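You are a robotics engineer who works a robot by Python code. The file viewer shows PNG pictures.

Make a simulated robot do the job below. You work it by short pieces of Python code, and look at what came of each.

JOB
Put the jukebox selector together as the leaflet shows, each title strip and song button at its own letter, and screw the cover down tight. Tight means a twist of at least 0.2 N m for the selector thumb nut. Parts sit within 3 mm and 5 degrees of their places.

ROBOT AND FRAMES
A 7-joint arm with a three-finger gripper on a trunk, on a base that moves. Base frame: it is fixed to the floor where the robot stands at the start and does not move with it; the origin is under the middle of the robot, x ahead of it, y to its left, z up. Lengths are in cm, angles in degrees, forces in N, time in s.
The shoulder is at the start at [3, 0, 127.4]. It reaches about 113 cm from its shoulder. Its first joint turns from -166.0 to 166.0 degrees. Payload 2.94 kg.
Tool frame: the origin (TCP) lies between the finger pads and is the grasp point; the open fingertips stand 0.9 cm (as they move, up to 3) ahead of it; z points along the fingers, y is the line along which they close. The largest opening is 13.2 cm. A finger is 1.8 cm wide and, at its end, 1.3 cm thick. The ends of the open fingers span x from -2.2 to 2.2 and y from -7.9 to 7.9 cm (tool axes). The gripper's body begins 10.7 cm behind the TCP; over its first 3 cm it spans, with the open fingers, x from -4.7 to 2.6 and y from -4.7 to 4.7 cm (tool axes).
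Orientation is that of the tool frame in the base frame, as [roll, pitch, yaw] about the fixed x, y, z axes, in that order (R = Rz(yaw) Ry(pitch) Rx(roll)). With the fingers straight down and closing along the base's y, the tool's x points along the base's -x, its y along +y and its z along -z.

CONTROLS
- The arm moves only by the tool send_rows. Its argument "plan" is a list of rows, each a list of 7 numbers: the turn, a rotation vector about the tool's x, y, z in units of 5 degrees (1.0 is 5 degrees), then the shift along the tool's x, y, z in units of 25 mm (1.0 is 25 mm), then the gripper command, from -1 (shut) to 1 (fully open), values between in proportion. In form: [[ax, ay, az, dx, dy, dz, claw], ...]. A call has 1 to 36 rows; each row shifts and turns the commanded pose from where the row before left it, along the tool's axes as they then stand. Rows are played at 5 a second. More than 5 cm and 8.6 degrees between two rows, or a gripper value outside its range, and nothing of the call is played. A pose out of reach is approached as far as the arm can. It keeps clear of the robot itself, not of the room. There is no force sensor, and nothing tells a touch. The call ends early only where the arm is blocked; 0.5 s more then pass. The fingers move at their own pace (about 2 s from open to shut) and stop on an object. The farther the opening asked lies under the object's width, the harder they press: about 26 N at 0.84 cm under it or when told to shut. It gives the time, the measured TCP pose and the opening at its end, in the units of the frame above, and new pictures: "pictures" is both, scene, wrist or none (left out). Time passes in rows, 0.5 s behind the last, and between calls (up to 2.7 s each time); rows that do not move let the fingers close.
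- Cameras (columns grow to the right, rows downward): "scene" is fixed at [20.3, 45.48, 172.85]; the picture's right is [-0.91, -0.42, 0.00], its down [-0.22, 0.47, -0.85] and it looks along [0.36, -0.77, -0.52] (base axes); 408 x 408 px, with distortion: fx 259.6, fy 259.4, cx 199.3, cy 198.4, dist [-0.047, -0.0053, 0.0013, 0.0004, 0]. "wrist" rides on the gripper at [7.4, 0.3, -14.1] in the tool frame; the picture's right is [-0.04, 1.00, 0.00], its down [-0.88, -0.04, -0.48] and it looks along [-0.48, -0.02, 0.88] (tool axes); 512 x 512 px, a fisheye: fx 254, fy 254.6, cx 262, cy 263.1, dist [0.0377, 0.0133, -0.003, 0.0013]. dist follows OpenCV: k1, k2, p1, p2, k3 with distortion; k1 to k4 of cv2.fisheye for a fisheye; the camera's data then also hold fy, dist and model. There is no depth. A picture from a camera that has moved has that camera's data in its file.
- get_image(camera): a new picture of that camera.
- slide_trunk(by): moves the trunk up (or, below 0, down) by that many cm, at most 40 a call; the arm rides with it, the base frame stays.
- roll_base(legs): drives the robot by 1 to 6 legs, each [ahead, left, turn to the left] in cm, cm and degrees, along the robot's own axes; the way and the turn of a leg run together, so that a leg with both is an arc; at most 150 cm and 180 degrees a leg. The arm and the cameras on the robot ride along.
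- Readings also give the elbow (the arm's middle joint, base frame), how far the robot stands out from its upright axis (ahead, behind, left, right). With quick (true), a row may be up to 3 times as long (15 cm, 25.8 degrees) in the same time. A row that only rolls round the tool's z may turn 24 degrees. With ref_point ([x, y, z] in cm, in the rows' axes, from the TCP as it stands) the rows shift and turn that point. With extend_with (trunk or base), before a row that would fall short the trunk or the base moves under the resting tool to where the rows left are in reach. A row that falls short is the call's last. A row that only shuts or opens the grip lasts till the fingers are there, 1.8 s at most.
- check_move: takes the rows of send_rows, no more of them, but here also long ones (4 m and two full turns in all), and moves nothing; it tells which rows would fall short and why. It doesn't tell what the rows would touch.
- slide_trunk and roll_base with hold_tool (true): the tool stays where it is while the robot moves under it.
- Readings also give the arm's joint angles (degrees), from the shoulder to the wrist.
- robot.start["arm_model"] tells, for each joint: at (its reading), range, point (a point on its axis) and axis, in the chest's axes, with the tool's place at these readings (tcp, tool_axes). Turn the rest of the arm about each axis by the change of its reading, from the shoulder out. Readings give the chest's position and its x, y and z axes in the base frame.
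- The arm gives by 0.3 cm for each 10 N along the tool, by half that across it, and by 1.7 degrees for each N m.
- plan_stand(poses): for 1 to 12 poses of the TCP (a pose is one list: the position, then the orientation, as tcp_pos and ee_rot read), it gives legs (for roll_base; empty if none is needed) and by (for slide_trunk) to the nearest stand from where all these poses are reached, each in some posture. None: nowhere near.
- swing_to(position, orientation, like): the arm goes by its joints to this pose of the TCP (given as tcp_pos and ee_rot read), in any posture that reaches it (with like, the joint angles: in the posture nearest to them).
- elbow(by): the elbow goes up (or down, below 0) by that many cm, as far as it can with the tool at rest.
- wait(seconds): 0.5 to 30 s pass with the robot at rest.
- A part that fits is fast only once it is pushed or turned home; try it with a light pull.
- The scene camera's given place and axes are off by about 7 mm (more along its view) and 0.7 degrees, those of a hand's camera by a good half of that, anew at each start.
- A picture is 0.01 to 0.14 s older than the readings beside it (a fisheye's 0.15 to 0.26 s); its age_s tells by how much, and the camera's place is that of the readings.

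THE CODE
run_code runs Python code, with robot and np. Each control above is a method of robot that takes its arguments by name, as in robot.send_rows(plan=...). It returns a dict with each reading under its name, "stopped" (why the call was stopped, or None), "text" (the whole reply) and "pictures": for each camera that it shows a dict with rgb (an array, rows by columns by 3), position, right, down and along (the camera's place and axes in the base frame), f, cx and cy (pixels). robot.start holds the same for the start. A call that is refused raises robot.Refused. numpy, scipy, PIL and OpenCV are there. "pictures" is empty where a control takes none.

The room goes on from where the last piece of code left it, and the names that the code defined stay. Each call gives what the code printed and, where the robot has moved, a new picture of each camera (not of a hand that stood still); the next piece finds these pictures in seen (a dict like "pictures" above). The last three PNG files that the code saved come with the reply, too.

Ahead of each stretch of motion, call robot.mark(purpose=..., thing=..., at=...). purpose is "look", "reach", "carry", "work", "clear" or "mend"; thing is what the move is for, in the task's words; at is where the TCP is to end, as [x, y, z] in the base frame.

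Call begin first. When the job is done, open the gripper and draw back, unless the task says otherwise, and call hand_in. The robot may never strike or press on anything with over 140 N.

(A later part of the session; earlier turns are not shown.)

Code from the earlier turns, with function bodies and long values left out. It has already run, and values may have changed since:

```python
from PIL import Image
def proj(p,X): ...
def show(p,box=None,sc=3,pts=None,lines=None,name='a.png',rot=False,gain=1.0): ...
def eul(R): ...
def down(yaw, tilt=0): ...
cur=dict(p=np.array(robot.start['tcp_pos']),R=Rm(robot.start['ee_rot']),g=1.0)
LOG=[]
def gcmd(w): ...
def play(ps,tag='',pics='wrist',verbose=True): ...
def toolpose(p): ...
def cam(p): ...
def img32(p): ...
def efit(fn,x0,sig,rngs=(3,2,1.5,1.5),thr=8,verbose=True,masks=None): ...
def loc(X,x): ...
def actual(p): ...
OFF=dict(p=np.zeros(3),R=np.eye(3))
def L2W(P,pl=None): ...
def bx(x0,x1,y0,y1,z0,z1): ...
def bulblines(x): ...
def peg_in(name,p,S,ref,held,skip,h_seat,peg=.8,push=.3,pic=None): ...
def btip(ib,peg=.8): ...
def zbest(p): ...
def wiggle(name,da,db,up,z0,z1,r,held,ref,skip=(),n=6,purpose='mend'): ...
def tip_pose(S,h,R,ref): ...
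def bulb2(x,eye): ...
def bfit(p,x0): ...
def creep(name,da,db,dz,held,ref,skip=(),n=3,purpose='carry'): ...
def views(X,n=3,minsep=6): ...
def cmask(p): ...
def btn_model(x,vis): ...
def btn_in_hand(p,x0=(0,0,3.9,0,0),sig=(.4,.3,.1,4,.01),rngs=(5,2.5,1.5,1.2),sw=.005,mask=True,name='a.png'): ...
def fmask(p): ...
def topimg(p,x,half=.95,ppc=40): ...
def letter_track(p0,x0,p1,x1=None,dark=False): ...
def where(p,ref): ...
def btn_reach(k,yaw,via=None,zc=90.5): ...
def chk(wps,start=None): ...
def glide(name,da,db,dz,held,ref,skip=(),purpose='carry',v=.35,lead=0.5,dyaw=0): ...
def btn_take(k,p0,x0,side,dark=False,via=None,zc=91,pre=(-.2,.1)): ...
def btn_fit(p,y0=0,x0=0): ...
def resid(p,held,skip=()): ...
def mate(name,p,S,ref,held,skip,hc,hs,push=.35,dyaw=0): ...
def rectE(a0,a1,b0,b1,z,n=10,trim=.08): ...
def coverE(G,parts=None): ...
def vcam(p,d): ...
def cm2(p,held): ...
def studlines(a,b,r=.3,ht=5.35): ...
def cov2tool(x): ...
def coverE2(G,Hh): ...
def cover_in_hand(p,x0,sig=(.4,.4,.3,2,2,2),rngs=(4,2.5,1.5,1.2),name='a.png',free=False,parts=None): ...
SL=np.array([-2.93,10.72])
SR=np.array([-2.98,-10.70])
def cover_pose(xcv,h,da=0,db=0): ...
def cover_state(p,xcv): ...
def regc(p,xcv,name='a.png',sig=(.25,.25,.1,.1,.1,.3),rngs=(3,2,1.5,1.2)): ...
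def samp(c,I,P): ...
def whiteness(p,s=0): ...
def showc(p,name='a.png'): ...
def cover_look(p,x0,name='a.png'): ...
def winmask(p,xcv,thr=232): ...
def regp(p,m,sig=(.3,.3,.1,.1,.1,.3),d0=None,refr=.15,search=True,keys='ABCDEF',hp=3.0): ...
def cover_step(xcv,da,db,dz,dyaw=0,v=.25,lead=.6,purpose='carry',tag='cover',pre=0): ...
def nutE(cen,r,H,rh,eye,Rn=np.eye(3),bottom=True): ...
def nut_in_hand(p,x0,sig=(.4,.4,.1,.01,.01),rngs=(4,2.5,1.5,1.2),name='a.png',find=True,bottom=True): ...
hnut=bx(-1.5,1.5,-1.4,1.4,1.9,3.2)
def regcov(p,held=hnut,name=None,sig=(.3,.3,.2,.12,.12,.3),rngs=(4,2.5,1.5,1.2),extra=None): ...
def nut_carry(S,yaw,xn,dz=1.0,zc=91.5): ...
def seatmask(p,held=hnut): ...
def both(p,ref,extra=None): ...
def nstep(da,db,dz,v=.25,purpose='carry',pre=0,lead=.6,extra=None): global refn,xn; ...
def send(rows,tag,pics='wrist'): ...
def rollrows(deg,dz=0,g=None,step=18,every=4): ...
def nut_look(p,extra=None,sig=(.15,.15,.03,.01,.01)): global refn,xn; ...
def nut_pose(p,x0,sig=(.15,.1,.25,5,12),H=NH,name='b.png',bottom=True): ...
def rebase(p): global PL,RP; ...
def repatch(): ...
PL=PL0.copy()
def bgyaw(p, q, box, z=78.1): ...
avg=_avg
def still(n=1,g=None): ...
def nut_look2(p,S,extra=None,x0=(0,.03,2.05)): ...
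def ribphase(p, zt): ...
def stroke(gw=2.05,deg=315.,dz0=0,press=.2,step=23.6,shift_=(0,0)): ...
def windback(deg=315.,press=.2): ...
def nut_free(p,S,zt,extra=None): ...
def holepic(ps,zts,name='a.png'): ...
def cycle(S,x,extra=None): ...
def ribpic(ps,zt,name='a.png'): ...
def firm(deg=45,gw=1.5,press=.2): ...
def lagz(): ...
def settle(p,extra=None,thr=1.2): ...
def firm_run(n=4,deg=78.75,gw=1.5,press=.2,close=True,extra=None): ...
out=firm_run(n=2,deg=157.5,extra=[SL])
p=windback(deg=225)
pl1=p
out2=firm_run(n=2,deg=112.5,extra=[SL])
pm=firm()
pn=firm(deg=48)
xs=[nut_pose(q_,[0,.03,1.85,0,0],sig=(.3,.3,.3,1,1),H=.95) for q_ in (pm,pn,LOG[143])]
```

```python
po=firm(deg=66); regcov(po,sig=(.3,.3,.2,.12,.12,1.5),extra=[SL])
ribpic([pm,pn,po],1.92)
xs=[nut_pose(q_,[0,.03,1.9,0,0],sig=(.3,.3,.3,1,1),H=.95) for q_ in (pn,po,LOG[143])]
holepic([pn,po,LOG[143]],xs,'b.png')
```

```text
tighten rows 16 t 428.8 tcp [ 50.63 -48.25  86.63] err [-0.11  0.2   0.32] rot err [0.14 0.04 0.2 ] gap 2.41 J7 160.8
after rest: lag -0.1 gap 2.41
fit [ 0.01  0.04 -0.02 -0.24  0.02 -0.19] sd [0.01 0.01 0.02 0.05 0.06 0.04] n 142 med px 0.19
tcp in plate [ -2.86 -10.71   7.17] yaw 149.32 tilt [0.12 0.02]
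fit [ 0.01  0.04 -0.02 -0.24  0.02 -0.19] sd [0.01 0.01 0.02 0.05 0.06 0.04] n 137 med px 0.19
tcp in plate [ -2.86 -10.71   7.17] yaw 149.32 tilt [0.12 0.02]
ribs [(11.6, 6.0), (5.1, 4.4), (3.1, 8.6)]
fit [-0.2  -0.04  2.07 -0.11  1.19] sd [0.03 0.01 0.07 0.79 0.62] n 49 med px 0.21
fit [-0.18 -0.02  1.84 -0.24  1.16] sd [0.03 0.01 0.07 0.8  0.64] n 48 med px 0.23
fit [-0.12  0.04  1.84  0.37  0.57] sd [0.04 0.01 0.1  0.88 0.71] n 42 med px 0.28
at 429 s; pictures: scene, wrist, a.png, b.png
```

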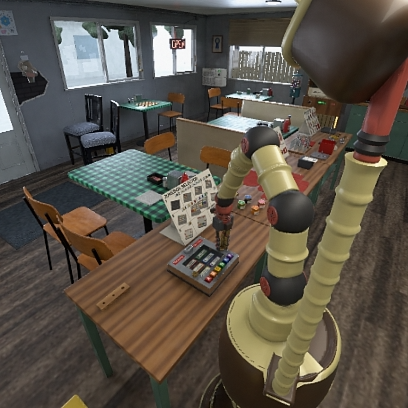

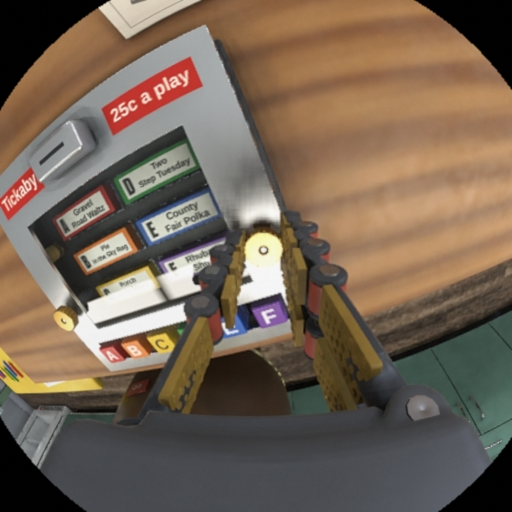

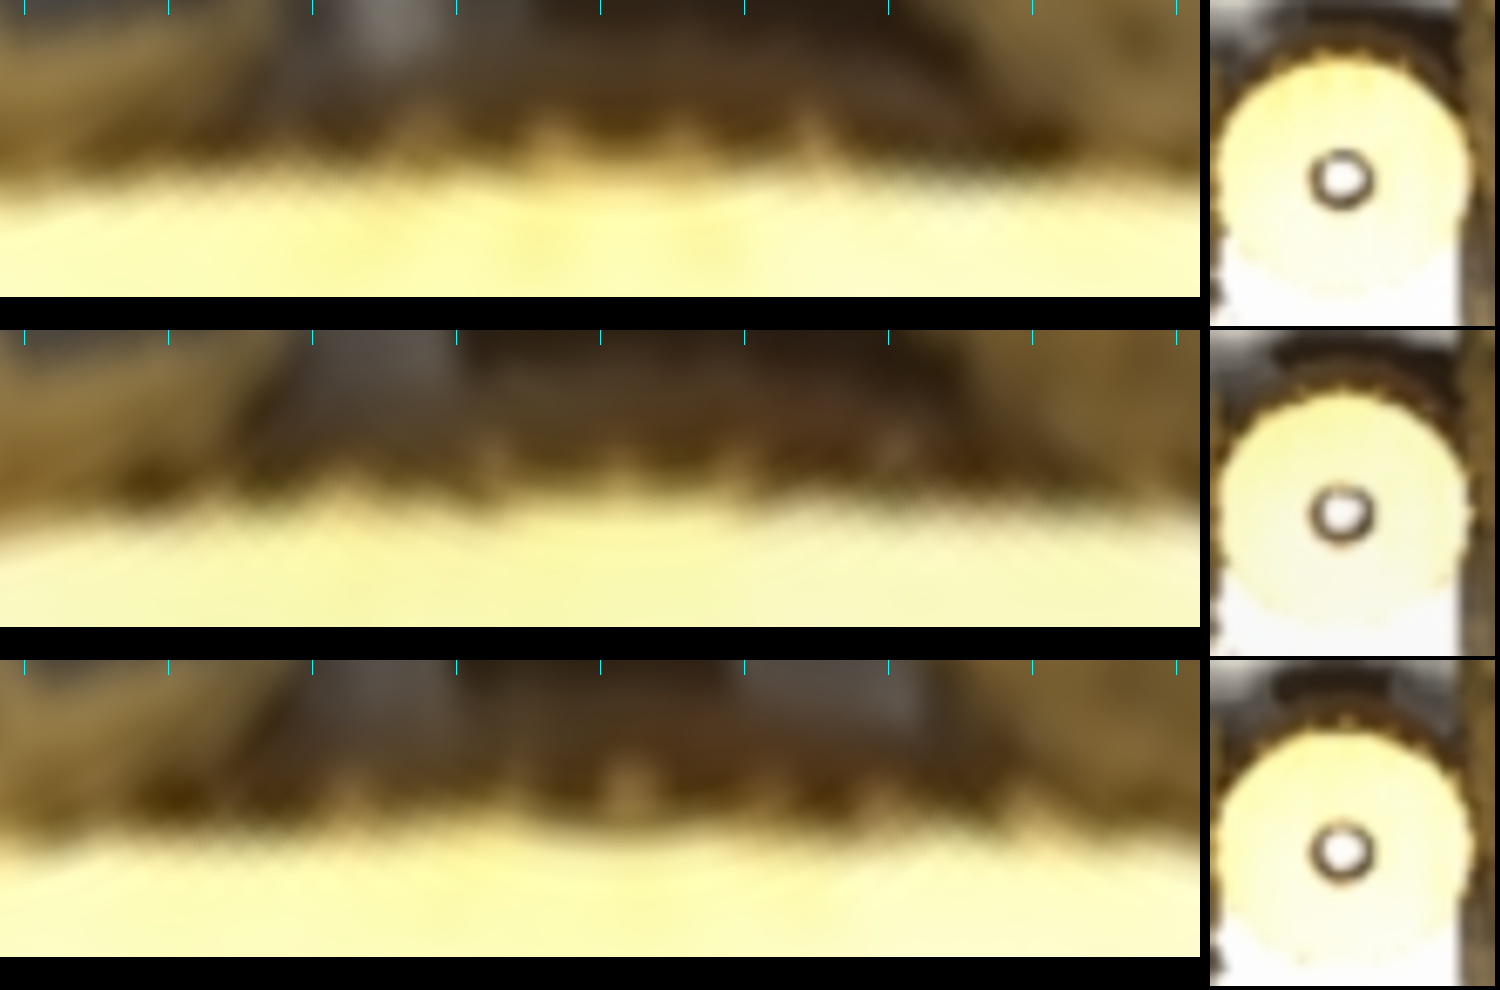

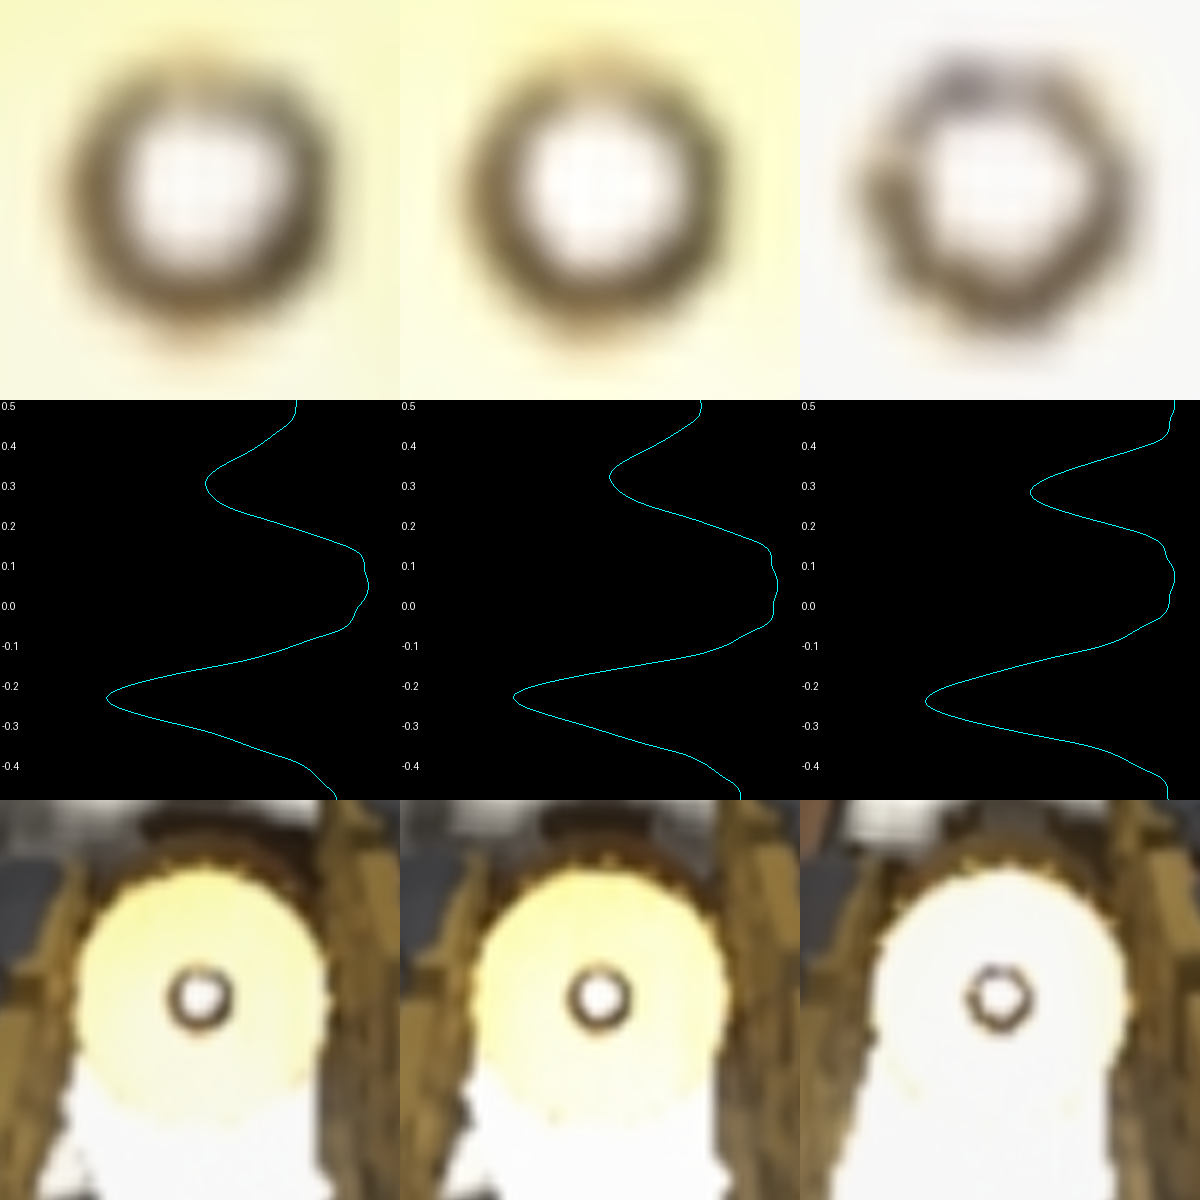

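```python
import io,contextlib
for i in list(range(127,144))+list(range(150,len(LOG))):
    q_=LOG[i]
    if q_['tag'] not in('screw','tighten'): continue
    q2=dict(q_); q2.pop('d',None); o_=dict(OFF)
    with contextlib.redirect_stdout(io.StringIO()):
        regcov(q2,sig=(.3,.3,.2,.12,.12,2.5),extra=[SL] if i>143 else None,rngs=(7,4,2.5,1.5,1.2))
    OFF.update(o_)
    t,R=actual(q2)
    print(i,q_['tag'],'vision yaw %.2f'%eul(R@down(0).T)[2],'read yaw %.2f'%eul(q_['R']@down(0).T)[2],'cam yaw %.2f'%eul(toolpose(q2)[1]@down(0).T)[2],'n',len(efit.last[0][2]),'tcp',loc(t,PL),'gap',q_['gap'],'age',q_['age_s'])
print('cmd yaw now',eul(cur['R']@down(0).T)[2])
```

```text
127 screw vision yaw 16.58 read yaw 15.00 cam yaw 14.93 n 133 tcp [-2.75 10.78  7.89] gap 2.44 age 0.199
129 screw vision yaw -12.79 read yaw -13.10 cam yaw -13.28 n 145 tcp [-2.81 10.7   7.72] gap 2.42 age 0.21
130 screw vision yaw 175.90 read yaw 175.00 cam yaw 174.95 n 128 tcp [-2.88 10.78  7.71] gap 2.42 age 0.221
132 screw vision yaw -177.91 read yaw -178.00 cam yaw -178.18 n 121 tcp [-2.94 10.76  7.25] gap 2.44 age 0.209
134 screw vision yaw -178.11 read yaw -178.10 cam yaw -178.18 n 123 tcp [-2.9  10.76  7.09] gap 2.44 age 0.212
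136 screw vision yaw -179.09 read yaw -177.60 cam yaw -177.80 n 71 tcp [-2.66 11.05  7.09] gap 2.46 age 0.214
137 tighten vision yaw -177.97 read yaw -177.70 cam yaw -177.93 n 122 tcp [-2.89 10.75  7.32] gap 2.46 age 0.191
139 tighten vision yaw 60.51 read yaw 58.20 cam yaw 58.08 n 110 tcp [-2.79 10.78  7.21] gap 2.46 age 0.219
140 tighten vision yaw -20.47 read yaw -19.90 cam yaw -20.49 n 128 tcp [-2.83 10.69  7.21] gap 2.46 age 0.217
141 tighten vision yaw -99.46 read yaw -99.10 cam yaw -99.46 n 81 tcp [-2.83 10.77  7.15] gap 2.41 age 0.208
142 tighten vision yaw -178.06 read yaw -178.00 cam yaw -178.16 n 121 tcp [-2.9  10.76  7.15] gap 2.44 age 0.204
143 tighten vision yaw -178.05 read yaw -177.80 cam yaw -178.00 n 123 tcp [-2.87 10.77  7.13] gap 2.44 age 0.219
151 screw vision yaw 59.66 read yaw 59.70 cam yaw 59.58 n 80 tcp [ -2.92 -10.68   8.28] gap 2.42 age 0.21
152 screw vision yaw -40.22 read yaw -40.50 cam yaw -40.57 n 98 tcp [ -2.92 -10.77   8.02] gap 2.42 age 0.222
153 screw vision yaw 149.77 read yaw 149.50 cam yaw 149.34 n 142 tcp [ -2.99 -10.63   7.66] gap 2.42 age 0.202
155 screw vision yaw 148.29 read yaw 149.50 cam yaw 149.34 n 94 tcp [ -3.49 -10.04   7.14] gap 2.44 age 0.206
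157 screw vision yaw 149.19 read yaw 149.30 cam yaw 149.19 n 138 tcp [ -2.93 -10.62   7.21] gap 2.45 age 0.193
159 screw vision yaw 150.18 read yaw 149.40 cam yaw 149.32 n 138 tcp [ -2.93 -10.6    7.24] gap 2.43 age 0.194
161 tighten vision yaw -52.87 read yaw -53.10 cam yaw -53.21 n 96 tcp [ -2.93 -10.73   7.3 ] gap 2.44 age 0.209
162 tighten vision yaw 149.22 read yaw 149.60 cam yaw 149.48 n 136 tcp [ -2.94 -10.62   7.25] gap 2.44 age 0.198
164 tighten vision yaw -97.95 read yaw -97.90 cam yaw -98.08 n 101 tcp [ -2.95 -10.81   7.33] gap 2.48 age 0.192
165 tighten vision yaw 149.68 read yaw 149.60 cam yaw 149.60 n 135 tcp [ -2.87 -10.7    7.24] gap 2.42 age 0.206
166 tighten vision yaw 149.22 read yaw 149.60 cam yaw 149.30 n 132 tcp [ -2.94 -10.68   7.28] gap 2.42 age 0.22
167 tighten vision yaw 149.85 read yaw 150.40 cam yaw 149.90 n 134 tcp [ -2.86 -10.72   7.36] gap 2.41 age 0.219
168 tighten vision yaw 149.32 read yaw 149.80 cam yaw 149.51 n 137 tcp [ -2.86 -10.71   7.17] gap 2.41 age 0.221
cmd yaw now 149.6
at 429 s; pictures: none, as the robot has not moved
```

```python
p0=cur['p'].copy(); R0=cur['R']; e=p0+[-4,3,22]
robot.mark(purpose='clear',thing='selector thumb nut',at=e.tolist())
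ps=[(p0,R0,gcmd(3.8))]
hs=[.8,2.5,5.5,9,13,16.5,19.5,21.3,22]
for h in hs:
    f=max(0,(h-2.5)/19.5); ps.append((p0+[-4*f,3*f,h],R0,gcmd(3.8) if h<1 else 1.0))
ps+= [(e,R0,1.0)]
pz=play(ps,'clear',pics='both'); avg(10,base=pz)
regcov(pz,held=None if False else hnut,sig=(.4,.4,.3,.15,.15,1.5),extra=[SL,SR])
c=cam(pz); q=dict(c); q['rgb']=img32(pz).astype(np.float32)
uv=proj(c,L2W(bx(-13,13,-15,15,0,6))); b=(int(uv[:,0].min())-5,int(uv[:,1].min())-5,int(uv[:,0].max())+5,int(uv[:,1].max())+5); print(b)
show(pz,b,5,name='a.png')
```

```text
clear rows 11 t 432.3 tcp [ 46.83 -45.08 108.42] err [0.09 0.37 0.11] rot err [ 0.41  0.11 -0.1 ] gap 13.19 J [50.8, -9.4, 27.2, 106.6, 0.3, 55.8, 159.6]
fit [ 0.06 -0.05  0.05 -0.08 -0.05 -0.18] sd [0.06 0.05 0.04 0.11 0.12 0.05] n 192 med px 0.18
tcp in plate [-7.33 -8.4  29.09] yaw 149.08 tilt [-0.21 -0.05]
(73, 29, 323, 272)
at 432 s; pictures: scene, wrist, a.png
```

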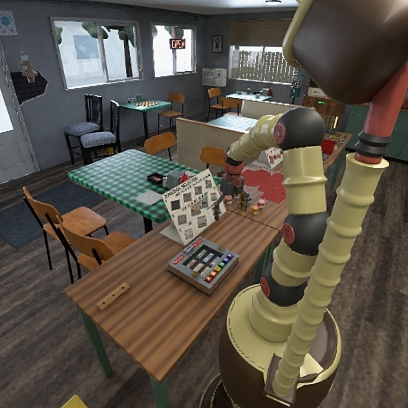

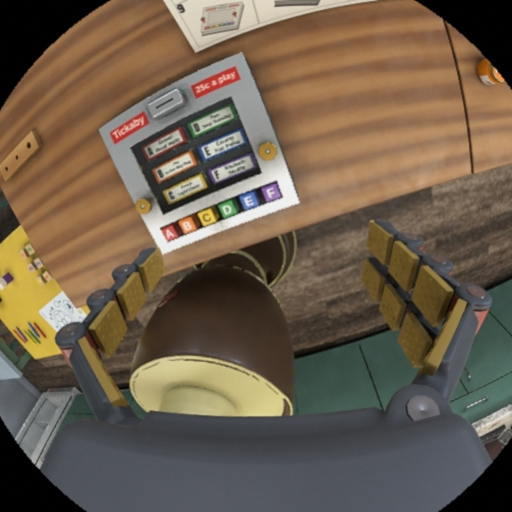

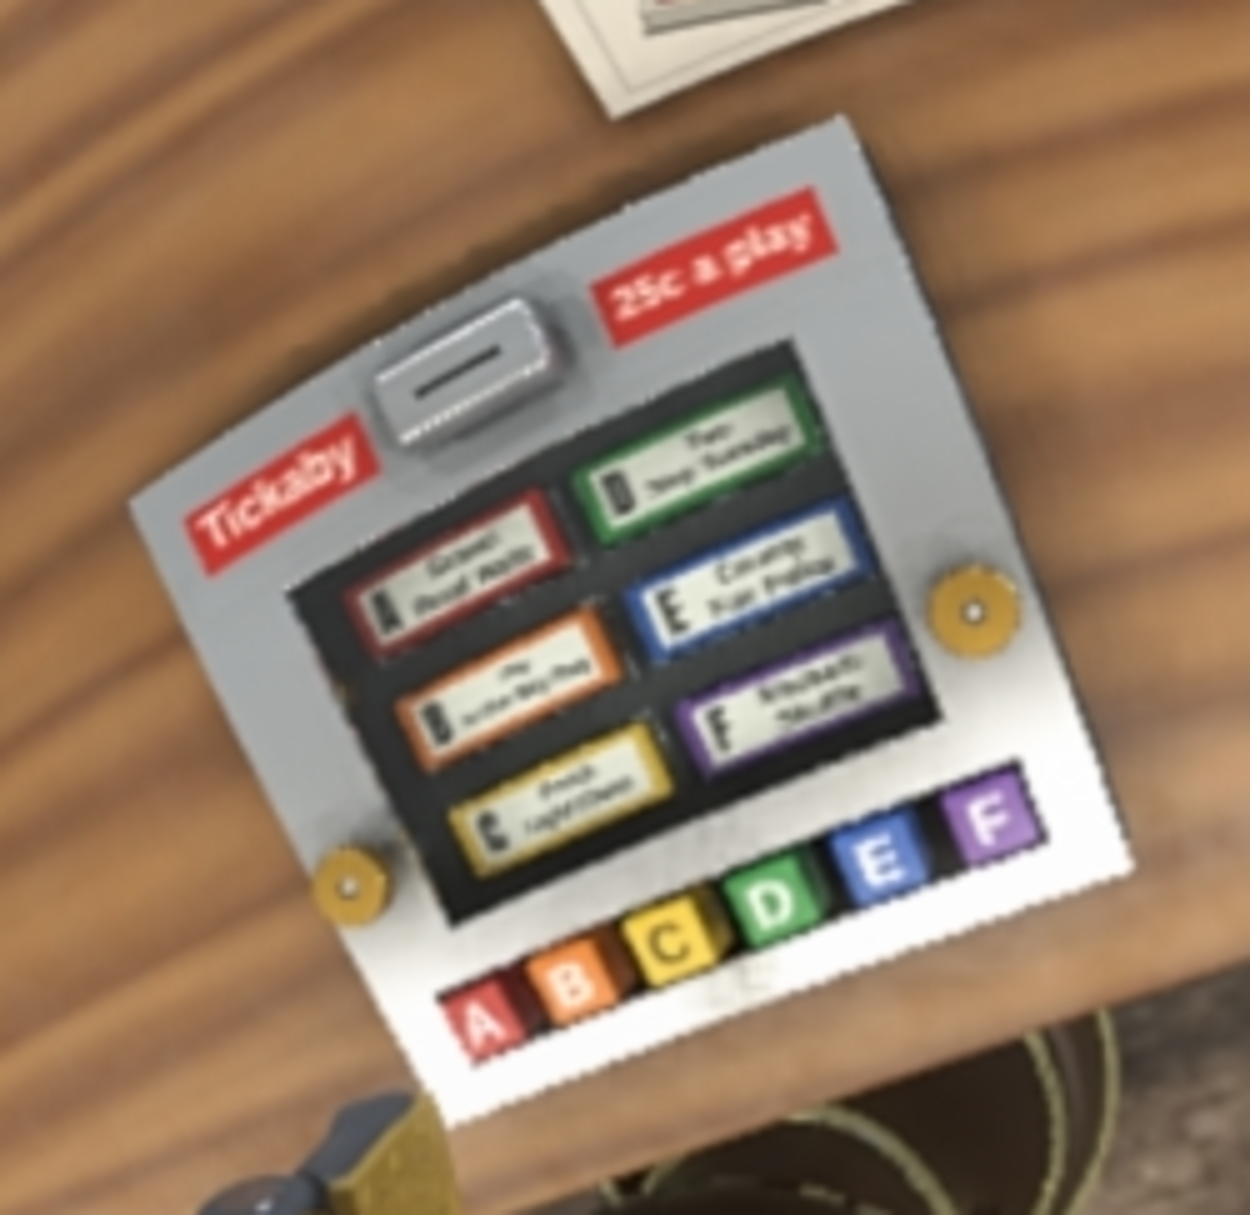

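```python
s1=avg(8,cam='scene')
o=Image.new('RGB',(1600,1500))
try:
    s0=robot.start['pictures']['scene']; o.paste(Image.fromarray(s0['rgb']).resize((800,800),Image.BICUBIC),(0,0))
except Exception as ex: print(ex)
o.paste(Image.fromarray(s1['rgb']).resize((800,800),Image.BICUBIC),(800,0))
o.paste(Image.fromarray(s1['rgb']).crop((60,160,300,350)).resize((884,700),Image.BICUBIC),(0,800))
o.save('a.png')
print([(i,l['tag']) for i,l in enumerate(LOG[:8])])
```

```text
[(0, 'stand'), (1, 'leaflet'), (2, 'preA'), (3, 'gripA'), (4, 'overA'), (5, 'gripA'), (6, 'hoverA'), (7, 'lowA')]
at 432 s; pictures: a.png
```

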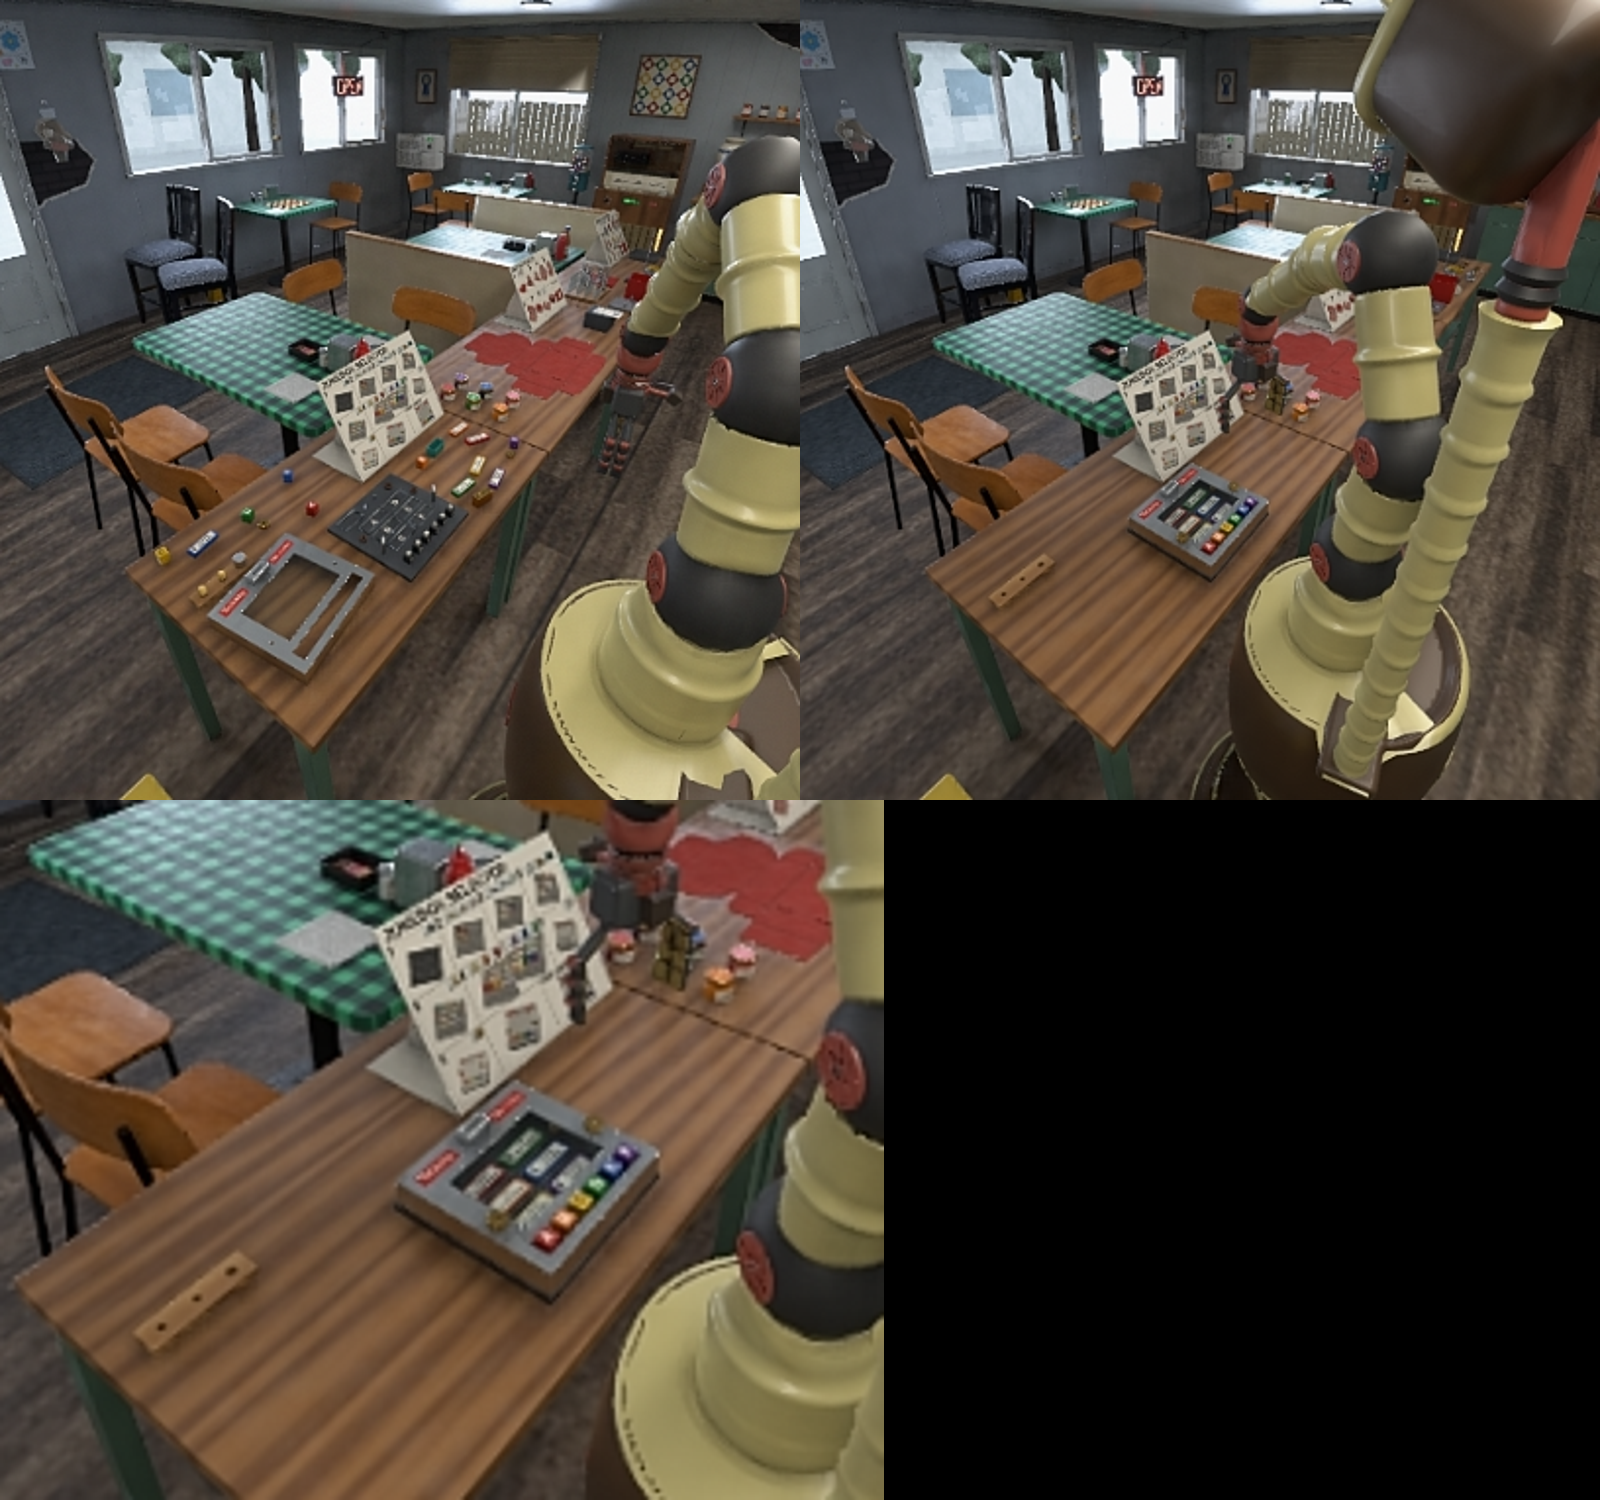

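Request:
hand_in()

```text
Handed in.
```

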